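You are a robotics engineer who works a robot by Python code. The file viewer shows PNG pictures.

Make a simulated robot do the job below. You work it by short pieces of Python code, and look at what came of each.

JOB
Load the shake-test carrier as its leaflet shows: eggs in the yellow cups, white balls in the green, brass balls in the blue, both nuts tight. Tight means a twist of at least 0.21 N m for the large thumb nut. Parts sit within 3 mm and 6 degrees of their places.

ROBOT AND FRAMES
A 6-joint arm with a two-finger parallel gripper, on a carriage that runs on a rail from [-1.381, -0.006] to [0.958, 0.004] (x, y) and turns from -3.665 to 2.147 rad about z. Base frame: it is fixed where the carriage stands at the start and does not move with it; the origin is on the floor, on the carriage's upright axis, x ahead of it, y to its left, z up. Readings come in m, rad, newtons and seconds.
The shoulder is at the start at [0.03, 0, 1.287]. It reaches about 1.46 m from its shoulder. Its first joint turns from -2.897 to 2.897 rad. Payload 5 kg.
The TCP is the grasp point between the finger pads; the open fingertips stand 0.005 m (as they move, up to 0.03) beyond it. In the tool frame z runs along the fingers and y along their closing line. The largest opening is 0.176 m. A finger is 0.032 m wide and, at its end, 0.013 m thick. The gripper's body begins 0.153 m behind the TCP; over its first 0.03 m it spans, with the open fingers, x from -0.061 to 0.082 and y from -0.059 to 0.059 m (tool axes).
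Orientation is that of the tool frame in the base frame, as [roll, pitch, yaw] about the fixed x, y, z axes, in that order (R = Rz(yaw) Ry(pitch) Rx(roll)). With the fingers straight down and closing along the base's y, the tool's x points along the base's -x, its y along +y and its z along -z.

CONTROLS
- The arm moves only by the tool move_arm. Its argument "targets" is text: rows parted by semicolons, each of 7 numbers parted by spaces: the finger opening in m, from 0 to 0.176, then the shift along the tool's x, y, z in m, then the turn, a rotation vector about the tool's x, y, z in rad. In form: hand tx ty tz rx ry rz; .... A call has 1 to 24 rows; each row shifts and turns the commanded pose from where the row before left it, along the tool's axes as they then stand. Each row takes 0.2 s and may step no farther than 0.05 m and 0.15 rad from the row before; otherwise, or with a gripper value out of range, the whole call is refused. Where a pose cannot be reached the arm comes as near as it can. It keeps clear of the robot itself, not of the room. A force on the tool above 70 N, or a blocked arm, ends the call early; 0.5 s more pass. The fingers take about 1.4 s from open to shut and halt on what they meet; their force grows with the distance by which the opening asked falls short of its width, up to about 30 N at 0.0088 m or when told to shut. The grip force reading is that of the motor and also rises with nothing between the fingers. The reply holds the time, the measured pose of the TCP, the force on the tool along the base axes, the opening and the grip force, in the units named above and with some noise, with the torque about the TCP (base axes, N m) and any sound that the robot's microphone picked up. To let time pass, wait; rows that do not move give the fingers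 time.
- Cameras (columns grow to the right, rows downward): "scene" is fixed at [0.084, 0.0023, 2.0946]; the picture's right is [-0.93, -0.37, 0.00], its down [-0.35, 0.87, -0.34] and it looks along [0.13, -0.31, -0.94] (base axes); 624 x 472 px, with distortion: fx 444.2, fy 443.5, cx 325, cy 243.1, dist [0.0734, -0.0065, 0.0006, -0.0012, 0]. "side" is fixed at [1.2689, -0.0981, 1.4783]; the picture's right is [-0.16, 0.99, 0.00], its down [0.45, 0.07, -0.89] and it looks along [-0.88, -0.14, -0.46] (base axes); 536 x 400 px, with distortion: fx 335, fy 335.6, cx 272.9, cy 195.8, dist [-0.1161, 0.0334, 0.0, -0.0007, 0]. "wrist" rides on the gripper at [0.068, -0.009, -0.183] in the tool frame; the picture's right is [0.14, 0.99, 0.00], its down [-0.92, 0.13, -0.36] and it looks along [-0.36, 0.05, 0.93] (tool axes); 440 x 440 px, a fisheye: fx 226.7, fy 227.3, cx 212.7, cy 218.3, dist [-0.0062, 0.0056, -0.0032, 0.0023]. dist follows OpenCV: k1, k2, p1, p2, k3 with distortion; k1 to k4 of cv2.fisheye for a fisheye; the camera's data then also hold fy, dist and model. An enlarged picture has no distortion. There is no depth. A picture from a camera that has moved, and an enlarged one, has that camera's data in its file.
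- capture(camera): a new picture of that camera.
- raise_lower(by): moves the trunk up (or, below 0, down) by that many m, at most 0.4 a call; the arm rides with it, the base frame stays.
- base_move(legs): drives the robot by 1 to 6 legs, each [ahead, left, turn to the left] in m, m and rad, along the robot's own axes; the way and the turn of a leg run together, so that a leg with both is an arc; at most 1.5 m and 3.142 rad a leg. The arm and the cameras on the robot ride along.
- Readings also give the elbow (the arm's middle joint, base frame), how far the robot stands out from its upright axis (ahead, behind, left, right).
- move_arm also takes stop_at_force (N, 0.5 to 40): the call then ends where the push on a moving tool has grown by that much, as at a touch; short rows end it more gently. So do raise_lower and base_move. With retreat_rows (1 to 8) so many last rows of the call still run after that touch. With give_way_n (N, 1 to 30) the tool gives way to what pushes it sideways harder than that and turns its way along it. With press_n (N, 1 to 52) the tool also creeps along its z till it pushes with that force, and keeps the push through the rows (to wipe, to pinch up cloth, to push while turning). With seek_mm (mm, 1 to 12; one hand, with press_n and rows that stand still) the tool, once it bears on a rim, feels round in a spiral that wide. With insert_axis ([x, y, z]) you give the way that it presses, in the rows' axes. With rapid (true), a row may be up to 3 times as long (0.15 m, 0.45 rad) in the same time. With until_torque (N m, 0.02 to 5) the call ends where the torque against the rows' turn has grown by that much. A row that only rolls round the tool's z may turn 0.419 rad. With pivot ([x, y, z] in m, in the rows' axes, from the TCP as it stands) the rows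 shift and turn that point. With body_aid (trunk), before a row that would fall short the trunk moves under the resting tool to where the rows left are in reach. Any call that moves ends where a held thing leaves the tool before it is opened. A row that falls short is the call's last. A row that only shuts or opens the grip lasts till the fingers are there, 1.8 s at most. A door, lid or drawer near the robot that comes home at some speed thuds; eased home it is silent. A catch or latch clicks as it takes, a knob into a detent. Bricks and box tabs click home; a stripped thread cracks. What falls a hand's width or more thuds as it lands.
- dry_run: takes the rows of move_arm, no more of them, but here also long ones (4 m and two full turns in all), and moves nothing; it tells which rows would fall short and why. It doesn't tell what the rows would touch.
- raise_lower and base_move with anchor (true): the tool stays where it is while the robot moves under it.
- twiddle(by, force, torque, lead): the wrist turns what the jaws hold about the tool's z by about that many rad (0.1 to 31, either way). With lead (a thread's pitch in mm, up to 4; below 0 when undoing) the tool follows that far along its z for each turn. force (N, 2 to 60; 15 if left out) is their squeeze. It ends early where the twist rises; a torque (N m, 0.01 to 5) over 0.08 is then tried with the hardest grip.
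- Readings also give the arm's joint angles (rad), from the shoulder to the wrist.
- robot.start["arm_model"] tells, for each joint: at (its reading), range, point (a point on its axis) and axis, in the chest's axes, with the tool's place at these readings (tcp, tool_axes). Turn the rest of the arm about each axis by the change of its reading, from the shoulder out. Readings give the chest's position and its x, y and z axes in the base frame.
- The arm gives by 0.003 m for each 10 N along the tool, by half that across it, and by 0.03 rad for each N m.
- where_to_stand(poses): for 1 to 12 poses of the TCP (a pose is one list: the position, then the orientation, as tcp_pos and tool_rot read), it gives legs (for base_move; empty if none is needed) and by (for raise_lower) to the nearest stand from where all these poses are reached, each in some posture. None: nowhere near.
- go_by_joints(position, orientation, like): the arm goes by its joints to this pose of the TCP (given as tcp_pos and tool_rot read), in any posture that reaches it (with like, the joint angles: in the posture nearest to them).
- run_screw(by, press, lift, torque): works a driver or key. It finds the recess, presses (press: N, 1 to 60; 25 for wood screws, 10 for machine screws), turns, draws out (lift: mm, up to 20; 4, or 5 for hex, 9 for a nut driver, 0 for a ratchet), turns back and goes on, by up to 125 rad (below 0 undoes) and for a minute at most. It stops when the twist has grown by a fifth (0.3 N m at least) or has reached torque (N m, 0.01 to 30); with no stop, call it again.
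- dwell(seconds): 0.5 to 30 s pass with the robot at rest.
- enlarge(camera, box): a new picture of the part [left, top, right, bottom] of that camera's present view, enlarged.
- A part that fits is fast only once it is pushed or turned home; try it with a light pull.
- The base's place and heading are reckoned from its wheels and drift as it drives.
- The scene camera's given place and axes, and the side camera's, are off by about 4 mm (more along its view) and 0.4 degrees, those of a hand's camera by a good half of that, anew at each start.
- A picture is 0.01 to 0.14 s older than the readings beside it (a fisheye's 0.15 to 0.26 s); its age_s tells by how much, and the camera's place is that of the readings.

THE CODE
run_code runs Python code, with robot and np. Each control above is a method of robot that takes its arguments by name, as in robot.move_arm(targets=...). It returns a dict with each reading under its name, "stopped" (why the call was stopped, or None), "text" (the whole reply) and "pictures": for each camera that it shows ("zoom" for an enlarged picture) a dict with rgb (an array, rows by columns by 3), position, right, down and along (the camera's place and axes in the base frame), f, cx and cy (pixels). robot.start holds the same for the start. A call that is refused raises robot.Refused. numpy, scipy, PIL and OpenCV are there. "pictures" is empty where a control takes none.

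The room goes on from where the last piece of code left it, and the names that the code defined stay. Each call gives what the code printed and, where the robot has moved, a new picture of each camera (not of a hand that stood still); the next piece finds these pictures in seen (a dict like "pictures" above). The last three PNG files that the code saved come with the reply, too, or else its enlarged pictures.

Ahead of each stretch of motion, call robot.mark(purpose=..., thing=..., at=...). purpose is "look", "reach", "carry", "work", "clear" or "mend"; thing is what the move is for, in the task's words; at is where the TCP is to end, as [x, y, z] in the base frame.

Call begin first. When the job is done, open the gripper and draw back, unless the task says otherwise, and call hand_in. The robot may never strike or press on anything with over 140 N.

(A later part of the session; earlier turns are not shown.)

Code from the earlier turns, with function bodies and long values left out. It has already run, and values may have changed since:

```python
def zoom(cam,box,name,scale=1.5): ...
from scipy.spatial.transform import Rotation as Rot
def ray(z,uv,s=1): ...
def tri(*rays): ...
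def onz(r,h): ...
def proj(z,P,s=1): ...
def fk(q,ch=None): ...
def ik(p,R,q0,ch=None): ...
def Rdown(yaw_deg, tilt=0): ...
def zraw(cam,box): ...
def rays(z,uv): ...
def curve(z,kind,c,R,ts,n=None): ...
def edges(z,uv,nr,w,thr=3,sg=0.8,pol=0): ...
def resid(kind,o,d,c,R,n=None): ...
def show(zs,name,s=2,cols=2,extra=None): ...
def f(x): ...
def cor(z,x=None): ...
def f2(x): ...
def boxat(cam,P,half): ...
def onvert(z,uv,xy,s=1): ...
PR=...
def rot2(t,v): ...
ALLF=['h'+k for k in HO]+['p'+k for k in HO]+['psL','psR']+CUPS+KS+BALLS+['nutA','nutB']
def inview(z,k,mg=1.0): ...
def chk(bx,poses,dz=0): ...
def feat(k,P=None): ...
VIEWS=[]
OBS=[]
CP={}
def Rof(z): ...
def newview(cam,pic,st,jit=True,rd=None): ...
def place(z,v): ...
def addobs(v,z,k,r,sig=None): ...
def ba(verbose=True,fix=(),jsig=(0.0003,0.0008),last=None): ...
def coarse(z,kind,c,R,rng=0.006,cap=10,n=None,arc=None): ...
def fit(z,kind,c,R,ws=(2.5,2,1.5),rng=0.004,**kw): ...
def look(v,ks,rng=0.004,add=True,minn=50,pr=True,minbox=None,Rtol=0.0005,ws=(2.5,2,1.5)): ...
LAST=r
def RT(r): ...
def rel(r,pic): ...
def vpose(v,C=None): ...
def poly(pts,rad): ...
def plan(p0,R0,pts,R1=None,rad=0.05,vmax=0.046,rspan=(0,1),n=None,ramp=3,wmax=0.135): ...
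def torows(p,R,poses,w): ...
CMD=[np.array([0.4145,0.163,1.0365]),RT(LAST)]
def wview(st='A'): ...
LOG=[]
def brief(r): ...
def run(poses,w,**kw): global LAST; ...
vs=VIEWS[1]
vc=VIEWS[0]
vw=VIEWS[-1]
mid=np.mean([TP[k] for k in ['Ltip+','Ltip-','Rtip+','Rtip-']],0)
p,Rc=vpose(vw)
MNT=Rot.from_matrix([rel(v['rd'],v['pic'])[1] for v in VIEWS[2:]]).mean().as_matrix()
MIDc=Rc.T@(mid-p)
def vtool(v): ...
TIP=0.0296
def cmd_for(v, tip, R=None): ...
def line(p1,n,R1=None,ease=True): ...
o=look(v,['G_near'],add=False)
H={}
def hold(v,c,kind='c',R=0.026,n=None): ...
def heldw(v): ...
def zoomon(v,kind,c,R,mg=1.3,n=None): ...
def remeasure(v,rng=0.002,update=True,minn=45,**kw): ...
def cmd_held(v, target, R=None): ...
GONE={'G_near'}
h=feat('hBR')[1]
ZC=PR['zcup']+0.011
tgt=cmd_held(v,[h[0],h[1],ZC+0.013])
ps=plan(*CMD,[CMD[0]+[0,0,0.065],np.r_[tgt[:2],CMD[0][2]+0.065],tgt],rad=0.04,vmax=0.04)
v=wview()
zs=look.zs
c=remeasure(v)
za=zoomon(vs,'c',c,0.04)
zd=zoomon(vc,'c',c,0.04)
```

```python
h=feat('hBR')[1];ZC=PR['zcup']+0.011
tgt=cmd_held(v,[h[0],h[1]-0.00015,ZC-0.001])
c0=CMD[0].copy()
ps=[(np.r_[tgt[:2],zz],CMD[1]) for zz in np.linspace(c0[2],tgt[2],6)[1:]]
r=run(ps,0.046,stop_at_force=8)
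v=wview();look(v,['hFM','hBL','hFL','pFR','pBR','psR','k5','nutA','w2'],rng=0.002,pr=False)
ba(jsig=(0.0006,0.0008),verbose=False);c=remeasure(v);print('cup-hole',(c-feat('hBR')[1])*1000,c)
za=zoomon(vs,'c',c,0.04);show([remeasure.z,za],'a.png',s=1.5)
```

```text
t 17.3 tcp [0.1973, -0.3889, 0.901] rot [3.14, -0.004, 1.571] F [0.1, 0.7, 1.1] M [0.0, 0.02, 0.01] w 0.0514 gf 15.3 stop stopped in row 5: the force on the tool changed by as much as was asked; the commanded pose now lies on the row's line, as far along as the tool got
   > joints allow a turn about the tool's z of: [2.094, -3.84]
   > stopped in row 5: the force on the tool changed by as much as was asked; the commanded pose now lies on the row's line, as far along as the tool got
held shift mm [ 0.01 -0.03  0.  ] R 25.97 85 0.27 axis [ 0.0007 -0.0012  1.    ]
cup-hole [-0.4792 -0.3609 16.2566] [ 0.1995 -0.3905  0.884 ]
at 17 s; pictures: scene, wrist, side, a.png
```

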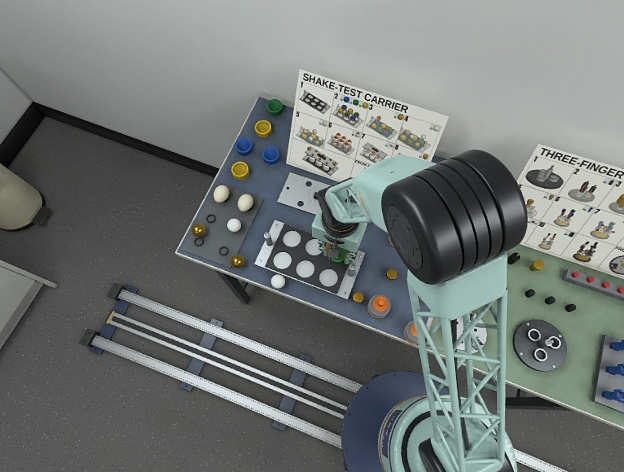

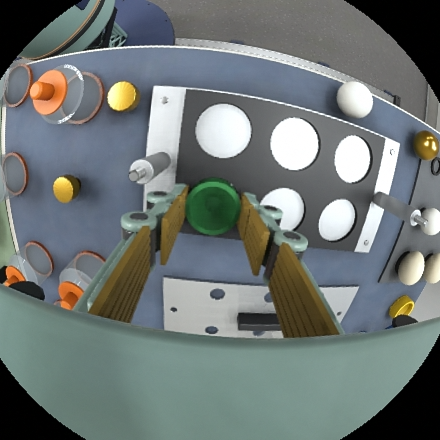

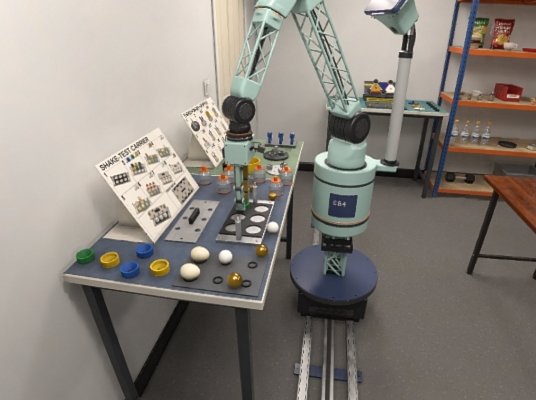

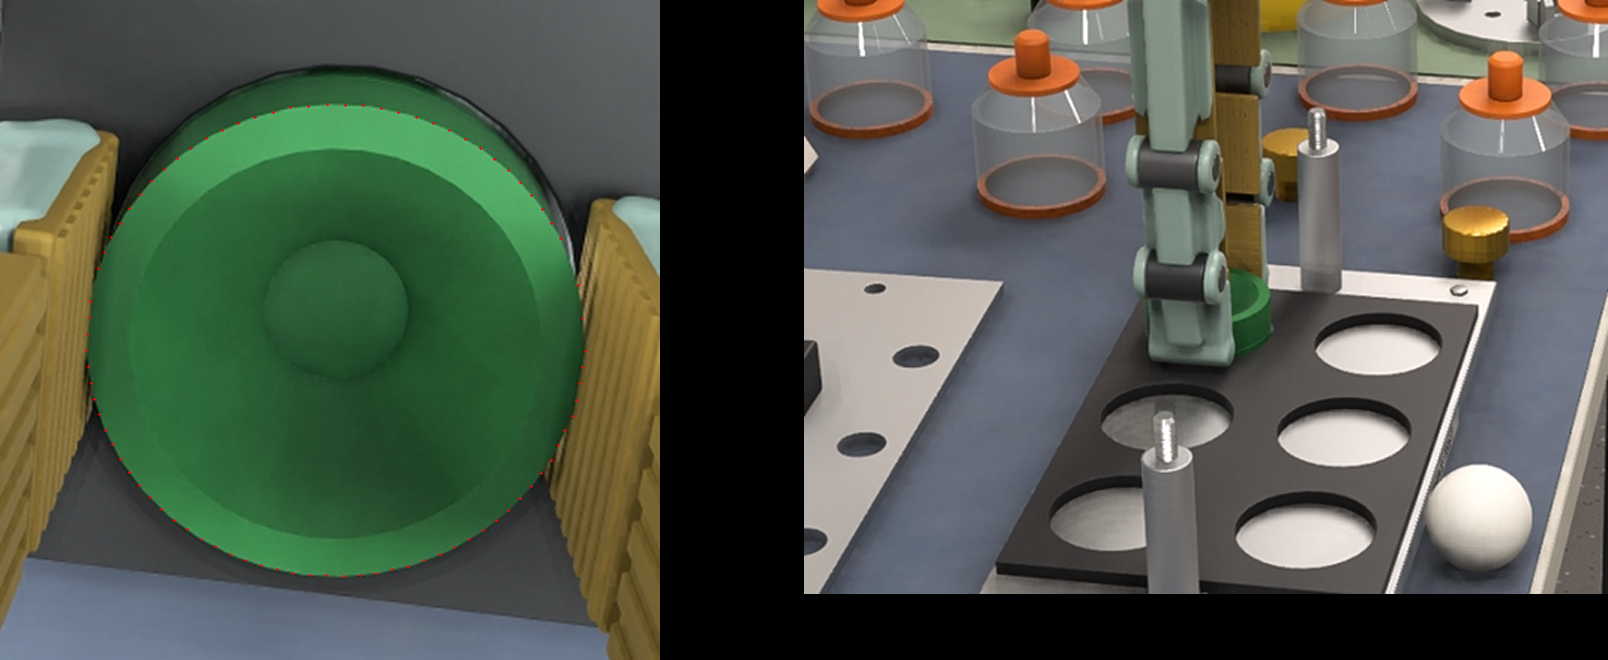

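```python
for v_ in VIEWS[3:]:
    m,Rv=vtool(v_);c0,R0=v_['rd']['cmd']
    rawm=v_['pos']+v_['R']@MIDc
    print(v_['id'],'vis-cmd',np.round((m-c0-R0[:,2]*TIP)*1000,2),'vis-read',np.round((m-np.array(v_['rd']['tcp_pos'])-R0[:,2]*TIP)*1000,2),'vis-raw',np.round((m-rawm)*1000,2),'rot',np.round(Rot.from_matrix(Rv@R0.T).as_rotvec()*1000,1))
```

```text
3 vis-cmd [0.08 0.22 1.36] vis-read [0.08 0.32 0.76] vis-raw [ 0.28  1.58 -1.39] rot [0.9 0.7 1. ]
4 vis-cmd [ 4.41 -0.16  1.63] vis-read [ 2.21 -0.66  0.43] vis-raw [ 1.52 -0.49 -1.35] rot [ 0.6 -0.8 -0.2]
5 vis-cmd [3.84 0.65 1.49] vis-read [4.74 0.87 2.29] vis-raw [ 1.85 -0.39 -1.81] rot [ 1.6  0.5 -0.1]
6 vis-cmd [ 4.57 -0.09  2.32] vis-read [ 1.3  -0.09  1.62] vis-raw [ 1.77  0.54 -1.43] rot [0.8 0.6 1.1]
7 vis-cmd [ 2.32 -0.92  0.92] vis-read [ 2.32 -0.92  0.92] vis-raw [ 1.15 -0.49 -2.86] rot [-2.7  2.7  0.8]
at 17 s; pictures: none, as the robot has not moved
```

```python
ROFF=np.array([0.0021,-0.0001,0.0012])
R90=ps[-1][1]
m,_=vtool(v);CMD[0]=np.array([tgt[0]+0.0043,tgt[1]+0.0001,m[2]+TIP]);CMD[1]=R90.copy()
import re
def run(poses,w,**kw):
    global LAST
    for i in range(0,len(poses),24):
        ch=poses[i:i+24];ww=w[i:i+24] if hasattr(w,'__len__') else w
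        r=robot.move_arm(targets=torows(CMD[0],CMD[1],ch,ww),**kw);LAST=r
        print('t',r['time_s'],'F',r['force'],'M',r['moment'],'w',r['gripper_width'],'gf',r['gripper_force'])
        std=('time_s','tcp_pos','tool_rot','force:','moment','gripper_','joint angles','elbow','trunk travel','robot x','stands out','chest','joints allow')
        for l in r['text'].split('\n'):
            if not l.startswith(std): print('   >',l)
        if r['stopped']:
            mm=re.search(r'row (\d+)',r['stopped']);k=int(mm.group(1))-1 if mm else len(ch)-1
            a,Ra=(CMD if k==0 else ch[k-1]);b,Rb=ch[k];pm=np.array(r['tcp_pos'])+ROFF
            t=np.clip((pm-a)@(b-a)/max((b-a)@(b-a),1e-12),0,1)
            CMD[0]=a+t*(b-a);CMD[1]=Ra@Rot.from_rotvec(t*Rot.from_matrix(Ra.T@Rb).as_rotvec()).as_matrix()
        else: CMD[0],CMD[1]=ch[-1][0].copy(),ch[-1][1].copy()
        LOG.append((r,[CMD[0].copy(),CMD[1].copy()]))
        print('   read-cmd mm',np.round((np.array(r['tcp_pos'])+ROFF-CMD[0])*1000,1),'mrad',np.round(Rot.from_matrix(RT(r)@CMD[1].T).as_rotvec()*1000,1),'q',r['joint angles'])
        if r['stopped']: break
    return r
COVERED={'hBR'}
def statics(v,nmax=9):
    # unoccluded static features, nearest first
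    p,Rc=vpose(v);m,Rv=vtool(v);out=[]
    for k in ALLF:
        if k in GONE or k in COVERED: continue
        kind,c,R=feat(k);full=place(v['pic'],v)
        d=(c-p)/np.linalg.norm(c-p)
        if d@Rc[:,2]<0.55 or -d[2]<0.5: continue
        uv=proj(full,c)[0]
        if uv[1]>315-0.0012*(uv[0]-230)**2: continue
        P=Rv.T@(p-m);Dd=Rv.T@d;hit=False;wv=v['rd']['gripper_width']/2
        for zz in np.arange(-0.17,0.001,0.01):
            q=P+Dd*(zz-P[2])/Dd[2]
            if abs(q[0])<0.02 and wv-0.001<abs(q[1])<max(wv+0.022,0.05 if zz<-0.1 else 0): hit=True
            if H and zz>-0.005 and np.hypot(q[0],q[1])<0.035: hit=True
        if not hit: out.append((np.linalg.norm(c-m),k))
    return [k for _,k in sorted(out)][:nmax]
def locate(st='A',rng=0.002,pr=False,extra=(),nmax=10):
    v=wview(st);ks=statics(v,nmax)+list(extra);o=look(v,ks,rng=rng,pr=pr,minn=60);locate.zs=look.zs
    ba(jsig=(0.0008,0.0008),verbose=False)
    e=np.array([e for o_,e in zip(OBS,ba.r) if o_['v']==v['id']])
    m,Rv=vtool(v);c0,R0=v['rd']['cmd']
    print('view',v['id'],list(o),'maxres',np.round(np.abs(e).max(),1) if len(e) else None,'vis-cmd',np.round((m-c0-R0[:,2]*TIP)*1000,2),'rot',np.round(Rot.from_matrix(Rv@R0.T).as_rotvec()*1000,1))
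    return v
def mk(purpose,thing,at): robot.mark(purpose=purpose,thing=thing,at=[round(float(x),4) for x in at])
def release(thing,w,up=0.035):
    t=CMD[0]+[0,0,up];mk('clear',thing,t)
    r=run([(CMD[0].copy(),CMD[1].copy())],w);H.clear();return r
def tipcmd(tip,R): return np.array(tip)-R[:,2]*TIP
ZC=PR['zcup']+0.012
release('green cup',0.064)
c=feat('Y_near')[1];tgt=tipcmd([c[0],c[1],c[2]-0.0115],R90)
mk('reach','yellow cup',tgt)
zt=0.955
ps=plan(*CMD,[np.r_[CMD[0][:2],zt],[0.33,-0.47,zt],np.r_[tgt[:2],zt],tgt+[0,0,0.022]],R90,rad=0.035,vmax=0.044)
r=run(ps,[0.064]*3+[0.07]*(len(ps)-3))
v=locate(pr=True)
```

```text
t 18.4 F [0.4, -0.2, -0.5] M [-0.01, -0.05, 0.0] w 0.0639 gf 0.1
   > mean force: [-0.07, 0.06, 0.05]
   read-cmd mm [-0.6  0.3  0.2] mrad [ 2.  -1.6  0.2] q [0.749, 0.475, 0.0, 2.244, -0.002, 0.422, 0.822]
t 21.7 F [-0.8, -0.3, -0.6] M [0.0, 0.02, -0.02] w 0.0702 gf 0.1
   read-cmd mm [-0.7 -2.3 -1.8] mrad [ 0.  -3.6  0.2] q [0.592, 0.909, 0.0, 1.211, -0.002, 1.021, 0.979]
wrist Y_near [-0.46 -1.27] R 25.83 90 0.19 
wrist B_out [-0.48 -1.13] R 25.91 90 0.2 
wrist psL [ 0.9  -1.22] R 4.72 90 0.05 
wrist w1 [-0.11 -2.6 ] R 19.71 90 0.1 
wrist pBL [ 1.58 -0.82] R 9.65 90 0.05 
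wrist pFL [ 1.75 -1.44] R 9.63 90 0.04 
wrist pBM [ 2.79 -0.5 ] R 9.58 80 0.03 
wrist pFM [ 3.03 -1.37] R 9.61 90 0.04 
view 8 ['Y_near', 'B_out', 'psL', 'w1', 'pBL', 'pFL', 'pBM', 'pFM'] maxres 1.6 vis-cmd [-1.27 -1.02  1.47] rot [-0.9  0.9  0.5]
at 22 s; pictures: scene, wrist, side, 157_zoom.png, 158_zoom.png, 159_zoom.png
```

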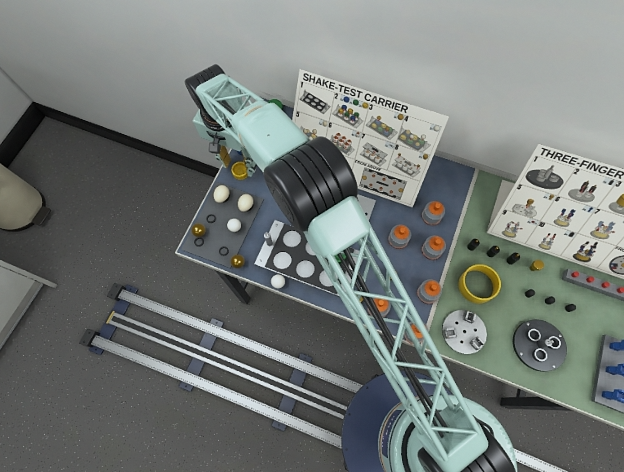

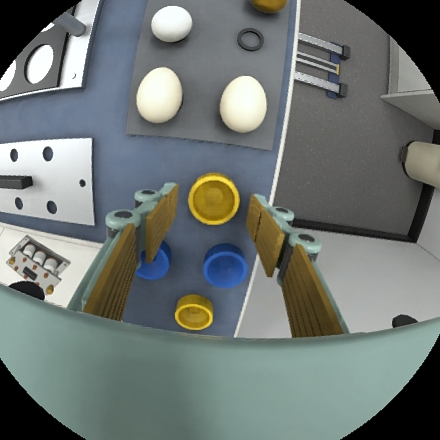

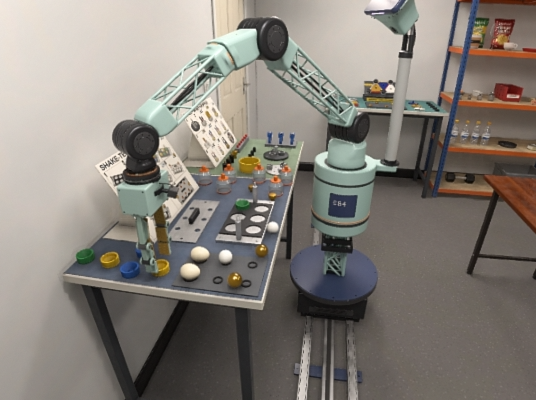

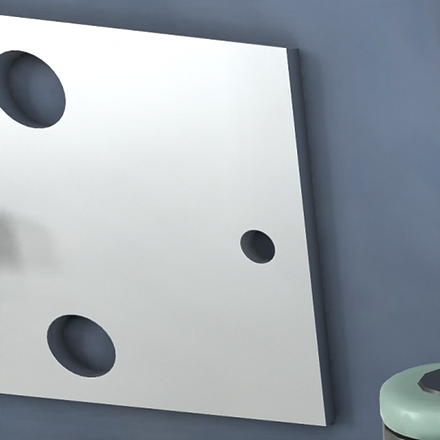

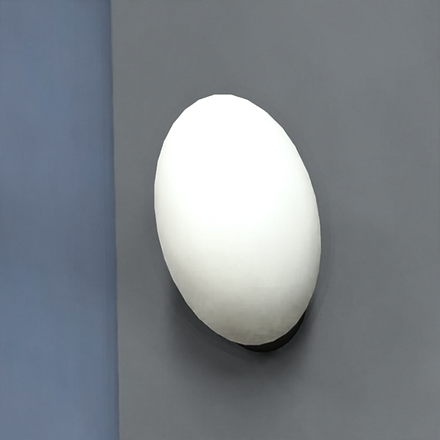

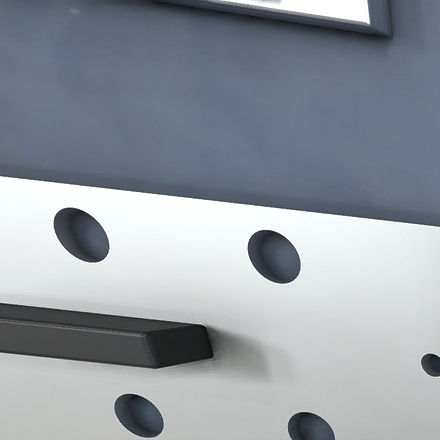

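```python
print(v['pos'],v['pic']['age_s'],[ (z['raw']['position'] if 'raw' in z else None,z['age_s']) for z in locate.zs],CP['j%d'%v['id']]*1000)
print(seen['wrist']['position'],seen['wrist']['age_s'])
v=locate(pr=True);print(v['pos'],CP['j%d'%v['id']]*1000)
show(locate.zs,'a.png',s=1,cols=3)
```

```text
[ 0.5708 -0.4741  1.0936] 0.211 [(None, 0.211), (None, 0.211), (None, 0.211), (None, 0.211), (None, 0.211)] [0.4726 1.061  1.4228 0.1231 1.4515 0.0016]
[ 0.5708 -0.4741  1.0936] 0.211
wrist Y_near [-0.27 -0.64] R 25.84 90 0.19 
wrist B_out [-0.31 -0.34] R 25.94 90 0.19 
wrist psL [ 0.81 -0.63] R 4.73 90 0.05 
wrist w1 [ 0.15 -1.85] R 19.75 90 0.09 
wrist pBL [ 1.38 -0.3 ] R 9.66 90 0.04 
wrist pFL [ 1.54 -0.79] R 9.66 90 0.04 
wrist pBM [ 2.39 -0.05] R 9.62 90 0.04 
wrist pFM [ 2.61 -0.75] R 9.64 90 0.04 
view 9 ['Y_near', 'B_out', 'psL', 'w1', 'pBL', 'pFL', 'pBM', 'pFM'] maxres 1.4 vis-cmd [-1.48 -1.48  1.33] rot [-0.9  0.6  0.6]
[ 0.5708 -0.4741  1.0936] [0.3426 0.7557 1.2708 0.1715 1.1176 0.0429]
at 22 s; pictures: a.png
```

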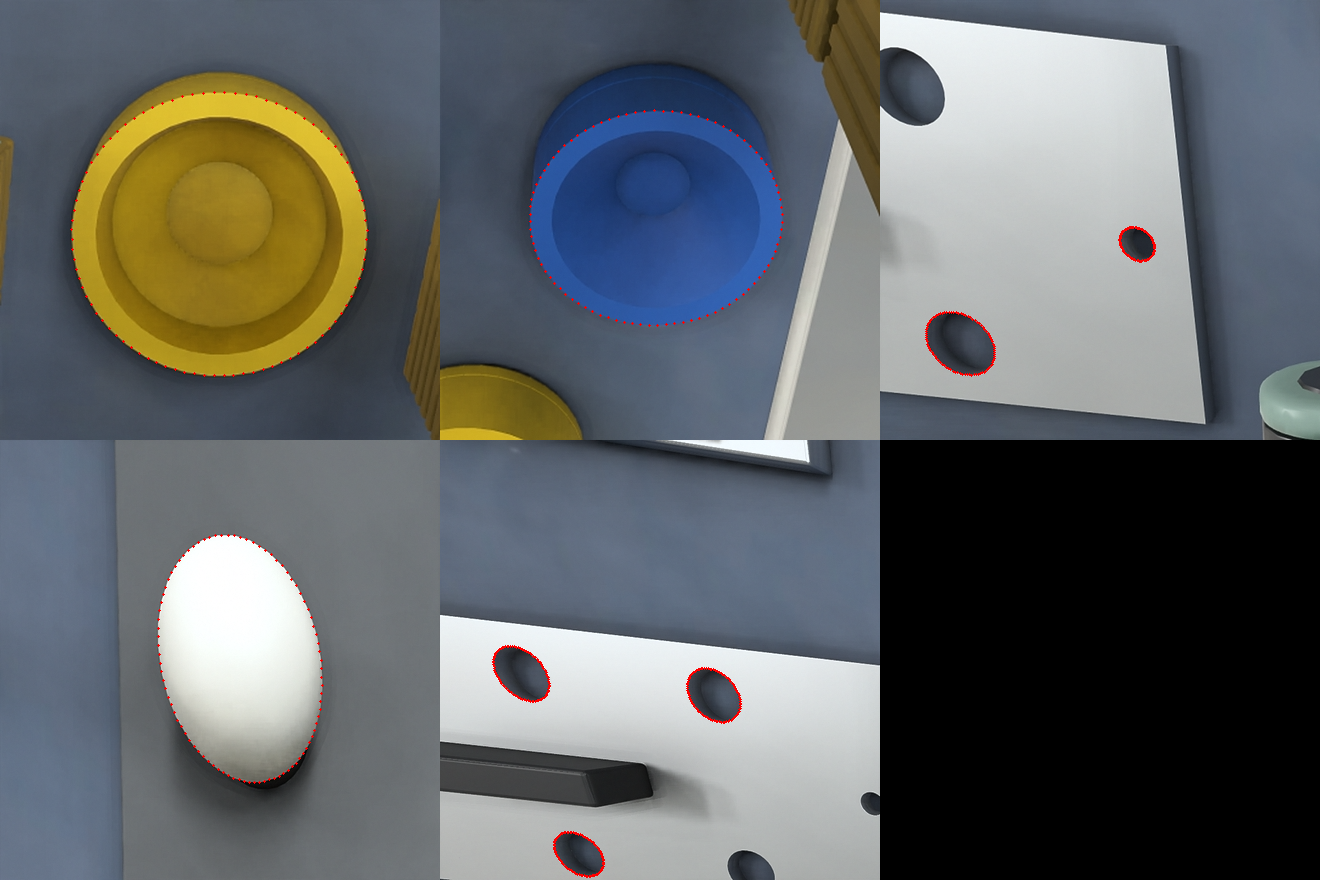

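```python
OBS[:]=[o for o in OBS if o['v']!=9];del CP['j9']
JS=(0.0012,0.001)
def locate(st='A',rng=0.003,pr=False,extra=(),nmax=10):
    v=wview(st);ks=statics(v,nmax)+list(extra);o=look(v,ks,rng=rng,pr=pr,minn=60);locate.zs=look.zs
    ba(jsig=JS,verbose=False)
    e=np.array([e for o_,e in zip(OBS,ba.r) if o_['v']==v['id']])
    m,Rv=vtool(v);c0,R0=v['rd']['cmd']
    print('view',v['id'],list(o),'maxres',np.round(np.abs(e).max(),1) if len(e) else None,'vis-cmd',np.round((m-c0-R0[:,2]*TIP)*1000,2),'rot',np.round(Rot.from_matrix(Rv@R0.T).as_rotvec()*1000,1),'jit',np.round(CP['j%d'%v['id']]*1000,1))
    return v
ba(jsig=JS,last=7)
v=VIEWS[8]
c=feat('Y_near')[1];tgt=cmd_for(v,[c[0],c[1],c[2]-0.0115])
ps=line(tgt,3)
r=run(ps+[ps[-1]],[0.07]*len(ps)+[0.046])
def grabbed(k,R=0.026,kind='c',st='A',rng=0.003,**kw):
    GONE.add(k);H.update(tmp=1);v=locate(st);_,c,_=feat(k)
    z=zoomon(v,kind,c,R);r=fit(z,kind,c,R,rng=rng,**kw);m,Rv=vtool(v)
    print(k,'moved',np.round((r['c']-c)*1000,2),'R',round(r['R']*1000,2),r['n'],'in tool',np.round(Rv.T@(r['c']-m)*1000,2))
    hold(v,r['c'],kind,R);grabbed.z=z;return v
v=grabbed('Y_near')
assert 0.05<r['gripper_width']<0.053
ZC=PR['zcup']+0.012
h=feat('hBM')[1];tgt=cmd_held(v,[h[0],h[1],ZC+0.012]);mk('carry','yellow cup',tgt-[0,0,0.012])
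zt=0.965
ps=plan(*CMD,[np.r_[CMD[0][:2],zt],[0.37,-0.475,zt],np.r_[tgt[:2],zt-0.015],tgt],rad=0.04,vmax=0.04)
r=run(ps+[ps[-1]],0.046);COVERED.add('hBM')
v=locate();c=remeasure(v);print('cup-hole',(c-feat('hBM')[1])*1000)
show([grabbed.z,remeasure.z],'a.png',s=1.5)
```

```text
rms 0.36 outliers []
{'cx': (0.2713, 0.001), 'cy': (-0.354, 0.001), 'cth': (0.0059, 0.0021), 'zh': (0.8674, 0.002), 'zcup': (0.8718, 0.002)}
scene [ 0.6691 -2.8991 -3.4583  3.3459  2.3785  3.4239] sd [1.8  1.8  1.97 1.11 1.37 1.85]
side [ 0.5756  0.0023  1.5897 -0.1406 -2.9054 -2.6976] sd [2.38 1.98 1.4  0.67 1.77 1.05]
wrist [ 1.4513  0.5765  1.8512  3.0196 -2.1081 -0.0777] sd [1.06 1.19 1.91 0.89 1.02 1.83]
j2 [ 0.0185  0.0116 -0.3394  0.1241 -0.0897  0.0056] sd [1.19 1.19 0.9  0.88 0.96 0.99]
st0 [ 1.2828  0.8069  0.1728 -0.0212] sd [1.87 1.98 1.83 0.3 ]
j3 [ 0.0098  0.3209  0.1495 -0.0003 -0.5017 -0.214 ] sd [1.11 1.11 0.73 0.95 0.89 0.89]
j4 [-0.2185 -0.7872  0.1687 -0.1137 -0.039   0.4295] sd [0.59 0.6  0.5  0.87 0.86 0.59]
j5 [ 0.0643 -0.6526 -0.3222 -0.3167 -0.2647  0.4048] sd [0.58 0.59 0.5  0.86 0.82 0.58]
j6 [ 0.0951  0.3479  0.1224  1.7523 -0.8204 -0.8369] sd [0.58 0.66 0.53 0.74 0.78 0.56]
j7 [-0.51   -0.1753 -1.5182 -0.681  -0.4909  0.1776] sd [0.58 0.66 0.54 0.76 0.84 0.59]
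j8 [ 0.6017  1.0704  1.3869  0.12    1.8905 -0.0143] sd [0.58 0.66 0.51 0.91 0.81 0.6 ]
t 23.3 F [-1.3, 0.0, 0.3] M [0.0, 0.04, 0.01] w 0.052 gf 15.6
   read-cmd mm [-1.3 -1.3  1.1] mrad [ 0.  -3.6  0.2] q [0.592, 0.927, 0.0, 1.225, -0.002, 0.988, 0.977]
view 10 ['B_out', 'psL', 'w1', 'pBL', 'pFL', 'pBM', 'pFM'] maxres 0.3 vis-cmd [-1.33 -0.87  0.68] rot [-2.4 -3.6  0.3] jit [-0.1  0.1  0.3  0.  -0.1 -0.1]
Y_near moved [-0.24 -0.04  0.  ] R 25.99 83 in tool [ -0.14  -0.17 -12.17]
t 26.5 F [0.2, -0.3, -0.2] M [0.02, 0.0, 0.0] w 0.052 gf 15.7
   read-cmd mm [-0.6 -0.5 -1.6] mrad [ 0.  -3.6  0.2] q [0.668, 0.511, 0.0, 2.122, -0.002, 0.508, 0.902]
view 11 ['hFM', 'hFR', 'hFL', 'pFM', 'w2', 'br2', 'nutA', 'w1'] maxres 1.7 vis-cmd [-1.2  -0.86  0.01] rot [-0.7 -1.5  0.4] jit [ 0.8  0.1  1.  -0.3  0.1  0.3]
held shift mm [-0.04  0.08  0.  ] R 25.94 89 0.27 axis [ 0.002  -0.0014  1.    ]
cup-hole [ 0.1726  0.0634 27.7762]
at 27 s; pictures: scene, wrist, side, a.png
```

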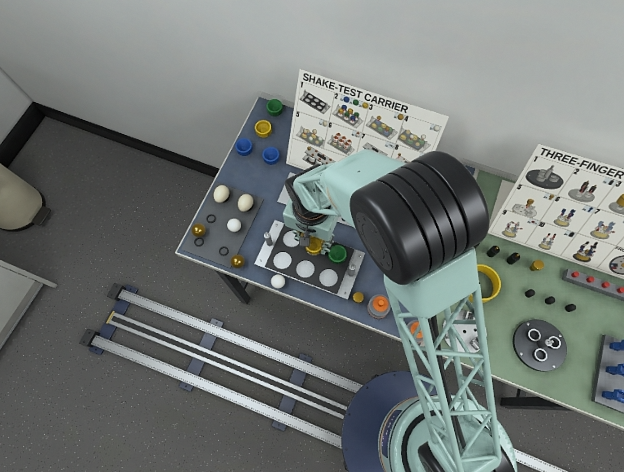

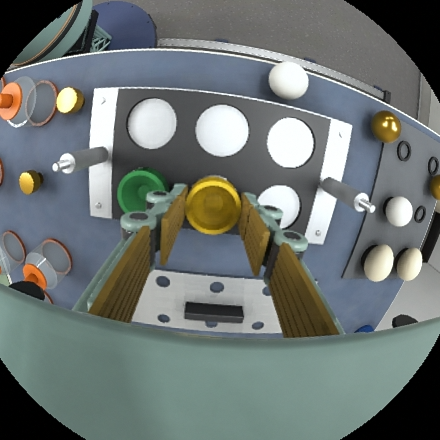

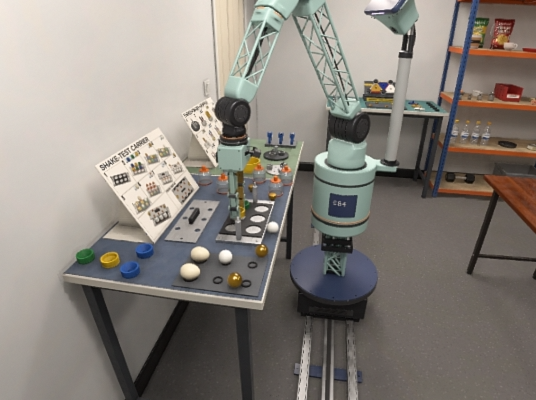

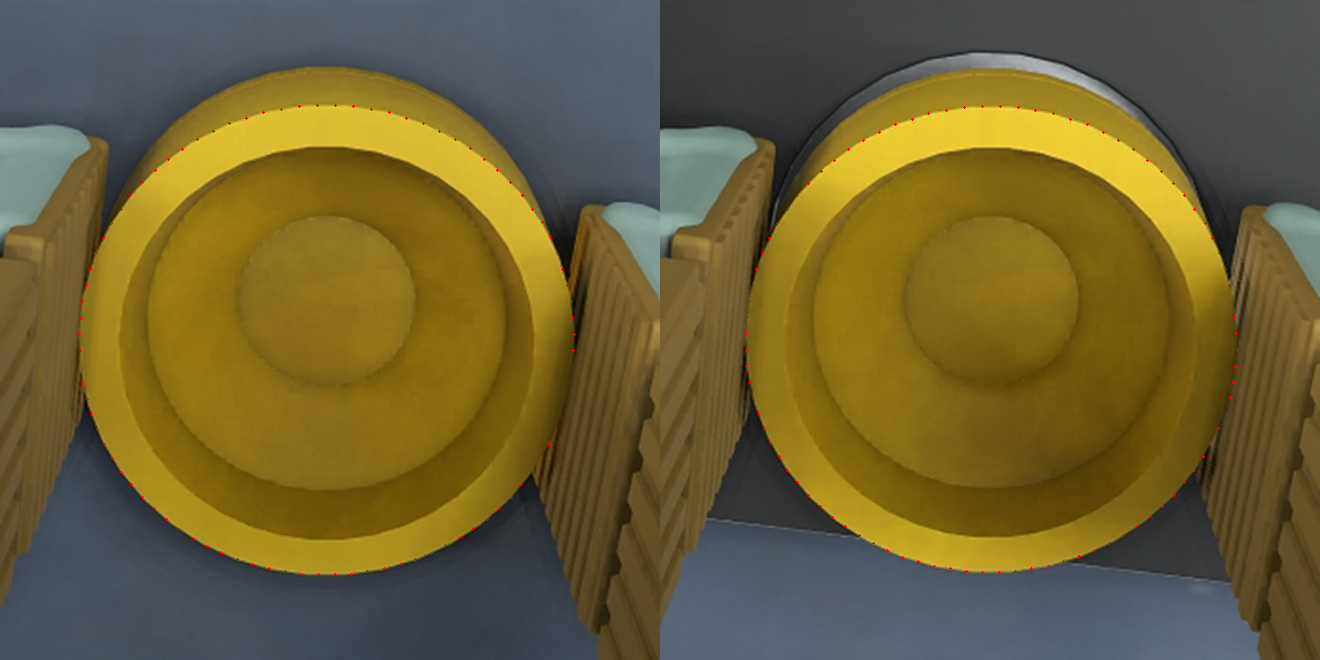

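```python
def seat(v,target,w,n=4,f=12,R=None):
    tgt=cmd_held(v,target,R);c0=CMD[0].copy();R=CMD[1] if R is None else R
    ps=[(np.r_[tgt[:2],zz],R) for zz in np.linspace(c0[2],tgt[2],n+1)[1:]]
    return run(ps,w,stop_at_force=f)
def cupin(v,hk,w=0.046):
    h=feat(hk)[1];ZC=PR['zcup']+0.012
    r=seat(v,[h[0],h[1],ZC-0.0004],w)
    v=locate();c=remeasure(v);d=(c-feat(hk)[1])*1000;print('cup-hole',d)
    assert d[2]<17.6 and np.hypot(d[0],d[1])<1.0 and abs(r['force'][2])<10
    return v
def off(v):
    m,Rv=vtool(v);c0,R0=v['rd']['cmd'];return m-c0-R0[:,2]*TIP
def Ryaw(yaw,tilt=0): return Rdown(yaw,tilt)
v=cupin(v,'hBM')
release('yellow cup',0.058)
def cupfetch(v,k,name,R,via,wop=0.07,zt=0.955,depth=0.0115,app=None):
    c=feat(k)[1];tgt=tipcmd([c[0],c[1],c[2]-depth],R)-off(v);mk('reach',name,tgt)
    pre=tgt+(np.array([0,0,zt-tgt[2]]) if app is None else app)
    ps=plan(*CMD,[np.r_[CMD[0][:2],zt]]+via+[pre,tgt],R,rad=0.035,vmax=0.044,rspan=(0.12,0.8),ramp=4)
    w0=LAST['gripper_width'];ws=[wop if p[2]>CMD[0][2]+0.02 or i>5 else round(w0,3) for i,(p,_) in enumerate(ps)]
    ws=[WNOW[0] if x!=wop else x for x in ws]
    r=run(ps+[ps[-1]],ws+[0.046]);v=grabbed(k)
    assert 0.05<r['gripper_width']<0.053
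    return v
WNOW=[0.058]
v=cupfetch(v,'B_in','blue cup',Rdown(45),[[0.37,-0.49,0.96]])
def cupcarry(v,hk,name,via,R=None,zt=0.965):
    h=feat(hk)[1];ZC=PR['zcup']+0.012;tgt=cmd_held(v,[h[0],h[1],ZC+0.012],R);mk('carry',name,tgt-[0,0,0.012])
    ps=plan(*CMD,[np.r_[CMD[0][:2],zt]]+via+[np.r_[tgt[:2],zt-0.012],tgt],R,rad=0.04,vmax=0.04,rspan=(0.12,0.8))
    r=run(ps+[ps[-1]],0.046);COVERED.add(hk)
    v=locate();c=remeasure(v);print('cup-hole',(c-feat(hk)[1])*1000);return v
v=cupcarry(v,'hBL','blue cup',[[0.37,-0.47,0.965]])
show([grabbed.z,remeasure.z],'a.png',s=1.5)
```

```text
t 28.1 F [0.5, -1.1, 0.2] M [-0.01, 0.0, -0.02] w 0.052 gf 15.6
   > stopped in row 4: the force on the tool changed by as much as was asked; the commanded pose now lies on the row's line, as far along as the tool got
   read-cmd mm [ 0.2 -1.5  0. ] mrad [ 0.  -3.6  0.2] q [0.67, 0.524, 0.0, 2.129, -0.002, 0.487, 0.901]
view 12 ['hFM', 'hFL', 'hFR', 'pFM', 'w2', 'nutB', 'br2', 'nutA', 'w1'] maxres 1.7 vis-cmd [-1.38 -1.22 -0.13] rot [-2.7 -2.4  0.8] jit [-1.1  1.  -1.  -0.1 -0.7 -1.2]
held shift mm [-0.   -0.01  0.  ] R 25.95 86 0.25 axis [0.0009 0.0006 1.    ]
cup-hole [-0.1883 -0.2281 15.9261]
t 28.9 F [0.0, 0.4, 1.3] M [-0.02, 0.04, 0.01] w 0.0583 gf 0.1
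   > mean force: [0.99, -0.26, 1.17]
   read-cmd mm [ 0.1 -1.5  0.5] mrad [ 0.  -3.6  0.2] q [0.668, 0.524, 0.0, 2.128, -0.003, 0.489, 0.904]
t 33.2 F [0.6, -0.9, -0.1] M [-0.03, -0.02, 0.02] w 0.0504 gf 12.0
   read-cmd mm [-1.5 -1.  -0. ] mrad [-0.3  2.5  1.6] q [0.702, 0.923, 0.0, 1.229, -0.003, 0.99, 1.651]
view 13 ['B_out', 'Y_far', 'psL', 'pBL', 'G_far', 'pFL', 'pBM', 'pFM', 'pFR'] maxres 0.3 vis-cmd [-1.03 -0.76 -0.07] rot [ 0.  -0.3  1.6] jit [ 0.7  0.2 -0.3 -0.3 -0.2 -0.6]
B_in moved [ 0.06 -0.1   0.  ] R 25.96 80 in tool [ -0.8   -0.15 -11.48]
t 36.1 F [0.4, 0.3, 0.4] M [0.0, -0.04, -0.02] w 0.0504 gf 11.0
   read-cmd mm [-0.9 -1.1  0.6] mrad [-0.3  2.5  1.6] q [0.602, 0.564, 0.0, 1.991, -0.003, 0.588, 1.752]
view 14 ['hFL', 'hFM', 'pFM', 'w2', 'hFR', 'br2', 'psL', 'w1', 'pFR', 'nutB'] maxres 1.2 vis-cmd [-1.58 -0.89 -1.2 ] rot [-1.6  2.   2.6] jit [ 0.5  0.1 -1.5  0.   0.8 -0.8]
held shift mm [-0.01  0.04  0.  ] R 25.94 78 0.18 axis [0.0026 0.0016 1.    ]
cup-hole [-0.4216 -0.1429 27.1256]
at 36 s; pictures: scene, wrist, side, a.png
```

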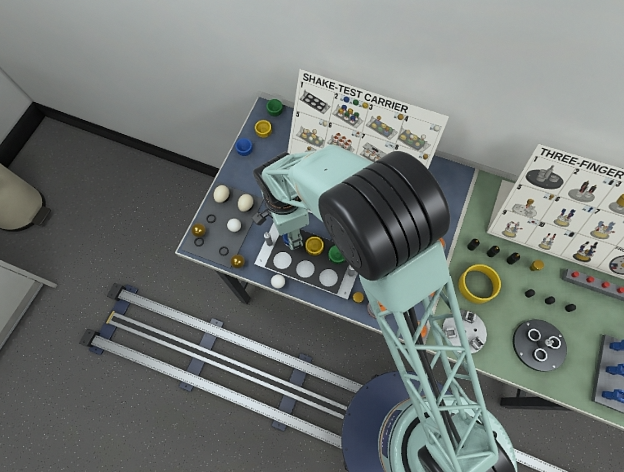

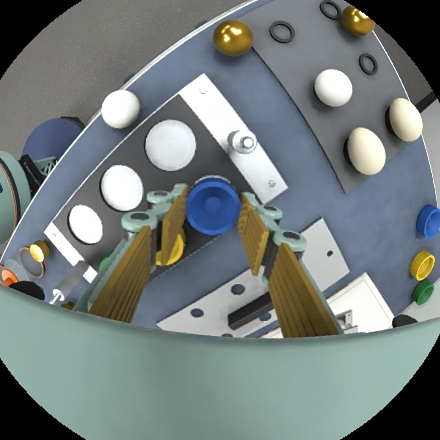

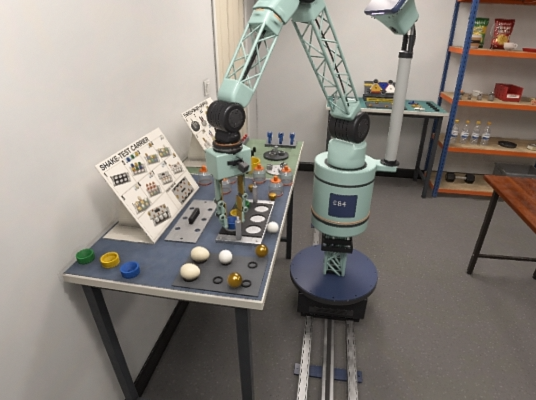

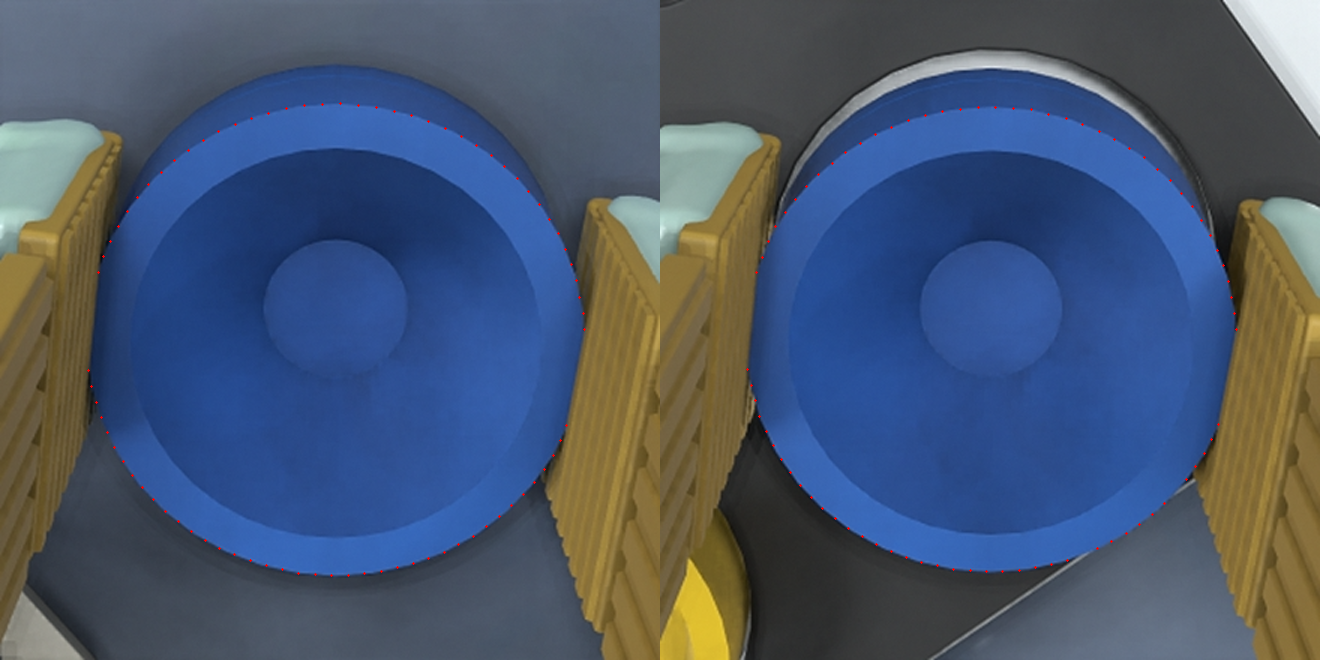

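```python
def cupin(v,hk,w=0.046):
    h=feat(hk)[1]
    r=seat(v,[h[0],h[1],h[2]+0.0159],w)
    v=locate();c=remeasure(v);d=(c-feat(hk)[1])*1000;print('cup-hole',d)
    assert d[2]<17.6 and np.hypot(d[0],d[1])<1.0 and abs(r['force'][2])<10
    return v
v=cupin(v,'hBL')
release('blue cup',0.058)
v=cupfetch(v,'B_out','blue cup',Rdown(45),[[0.40,-0.46,0.96]])
v=cupcarry(v,'hFR','blue cup',[[0.36,-0.45,0.965]])
show([grabbed.z,remeasure.z,zoomon(vs,'c',[0.27,-0.37,0.88],0.09)],'a.png',s=1.5,cols=3)
```

```text
t 37.3 F [-0.7, -2.0, 3.2] M [0.04, 0.02, 0.01] w 0.0504 gf 11.6
   read-cmd mm [-0.3 -0.2  2.8] mrad [0.4 3.2 1.6] q [0.602, 0.576, 0.0, 1.995, -0.002, 0.572, 1.752]
view 15 ['hFL', 'hFM', 'pFM', 'w2', 'hFR', 'br2', 'psL', 'w1', 'nutB', 'B_out'] maxres 1.2 vis-cmd [-1.95 -0.91  2.57] rot [-1.  -0.8  2.3] jit [-0.3  0.2 -0.1 -0.8 -0.6 -0.9]
held shift mm [-0.06 -0.01  0.  ] R 25.9 49 0.39 axis [-0.0004  0.0011  1.    ]
cup-hole [-0.4408  0.0783 19.7163]
Traceback (most recent call last):
  File "code32", line 8, in <module>
    v=cupin(v,'hBL')
  File "code32", line 6, in cupin
    assert d[2]<17.6 and np.hypot(d[0],d[1])<1.0 and abs(r['force'][2])<10
           ^^^^^^^^^^^^^^^^^^^^^^^^^^^^^^^^^^^^^^^^^^^^^^^^^^^^^^^^^^^^^^^
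AssertionError
at 37 s; pictures: scene, wrist, side, 237_zoom.png, 238_zoom.png, 239_zoom.png
```

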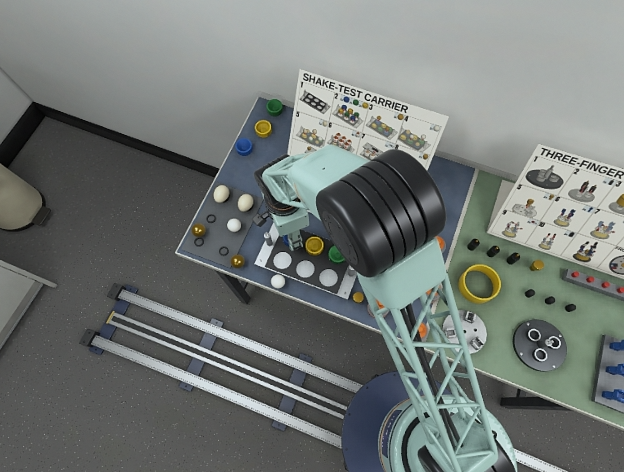

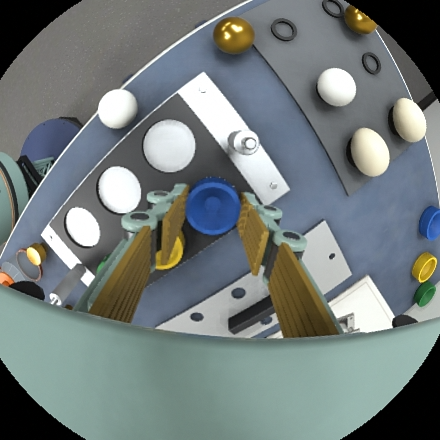

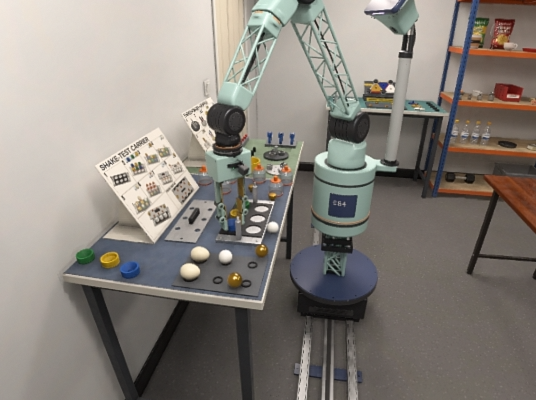

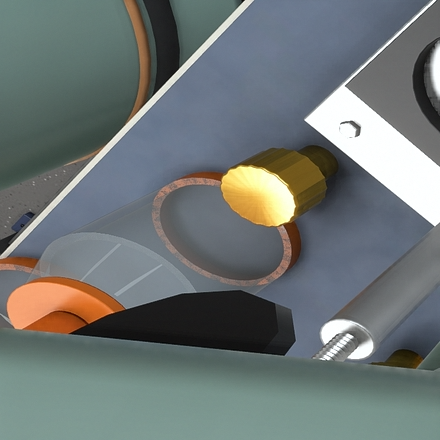

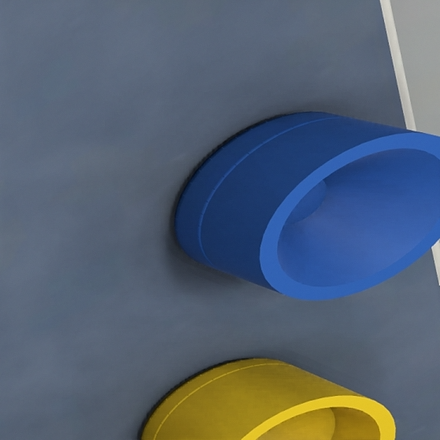

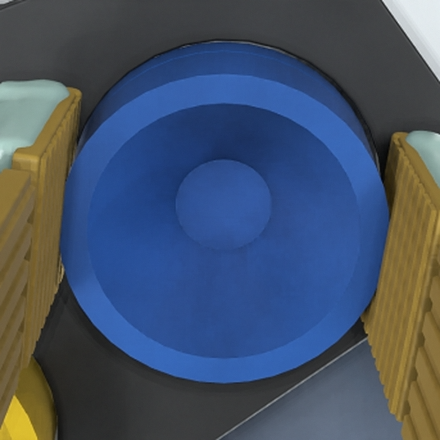

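```python
v=VIEWS[-1];c,n=heldw(v)
z1=zoomon(v,'c',c,0.026,1.2);z2=zoomon(vs,'c',c,0.026);z3=zoomon(vc,'c',c,0.026)
for z in (z1,z2,z3):
    h=feat('hBL')[1];z['_draw']=[proj(z,curve(z,'c',h,0.0265,np.linspace(0,6.28,40)))]
show([z1],'a.png',s=2.5);show([z2,z3],'b.png',s=1.6)
z1=zoomon(v,'c',c,0.026,1.2)
for R_,dz in [(0.026,0),(0.0215,0),(0.0081,-0.0165)]:
    r=fit(z1,'c',c+[0,0,dz],R_,rng=0.002);print(R_,(r['c']-c)*1000,r['R'],r['n'],r['rms'])
z1=remeasure.z
for vv,zz in [(VIEWS[13],grabbed.z)]:
    c_=vpose(vv)[0]+vpose(vv)[1]@H['c'];zz=place(zz,vv)
    for R_,dz in [(0.026,0),(0.0215,0),(0.0081,-0.0165)]:
        r=fit(zz,'c',c_+[0,0,dz],R_,rng=0.002);print(R_,(r['c']-c_)*1000,r['R'],r['n'],r['rms'])
```

```text
0.026 [-0.1107 -0.2741  0.    ] 0.02566471250586289 59 0.47323665063096126
0.0215 [-0.1391 -0.3002  0.    ] 0.021216518301402275 58 0.4896086929183903
0.0081 [ -0.3433  -0.495  -16.5   ] 0.008002126517237152 77 0.27397062368529096
0.026 [ 0.0748 -0.0294  0.    ] 0.025958518125844814 80 0.19680602331061856
0.0215 [ 0.072  -0.0313  0.    ] 0.021455318008065816 72 0.1456623277411813
0.0081 [ -0.4083  -0.6255 -16.5   ] 0.00805425942657059 70 0.19318503044870927
at 37 s; pictures: a.png, b.png
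```

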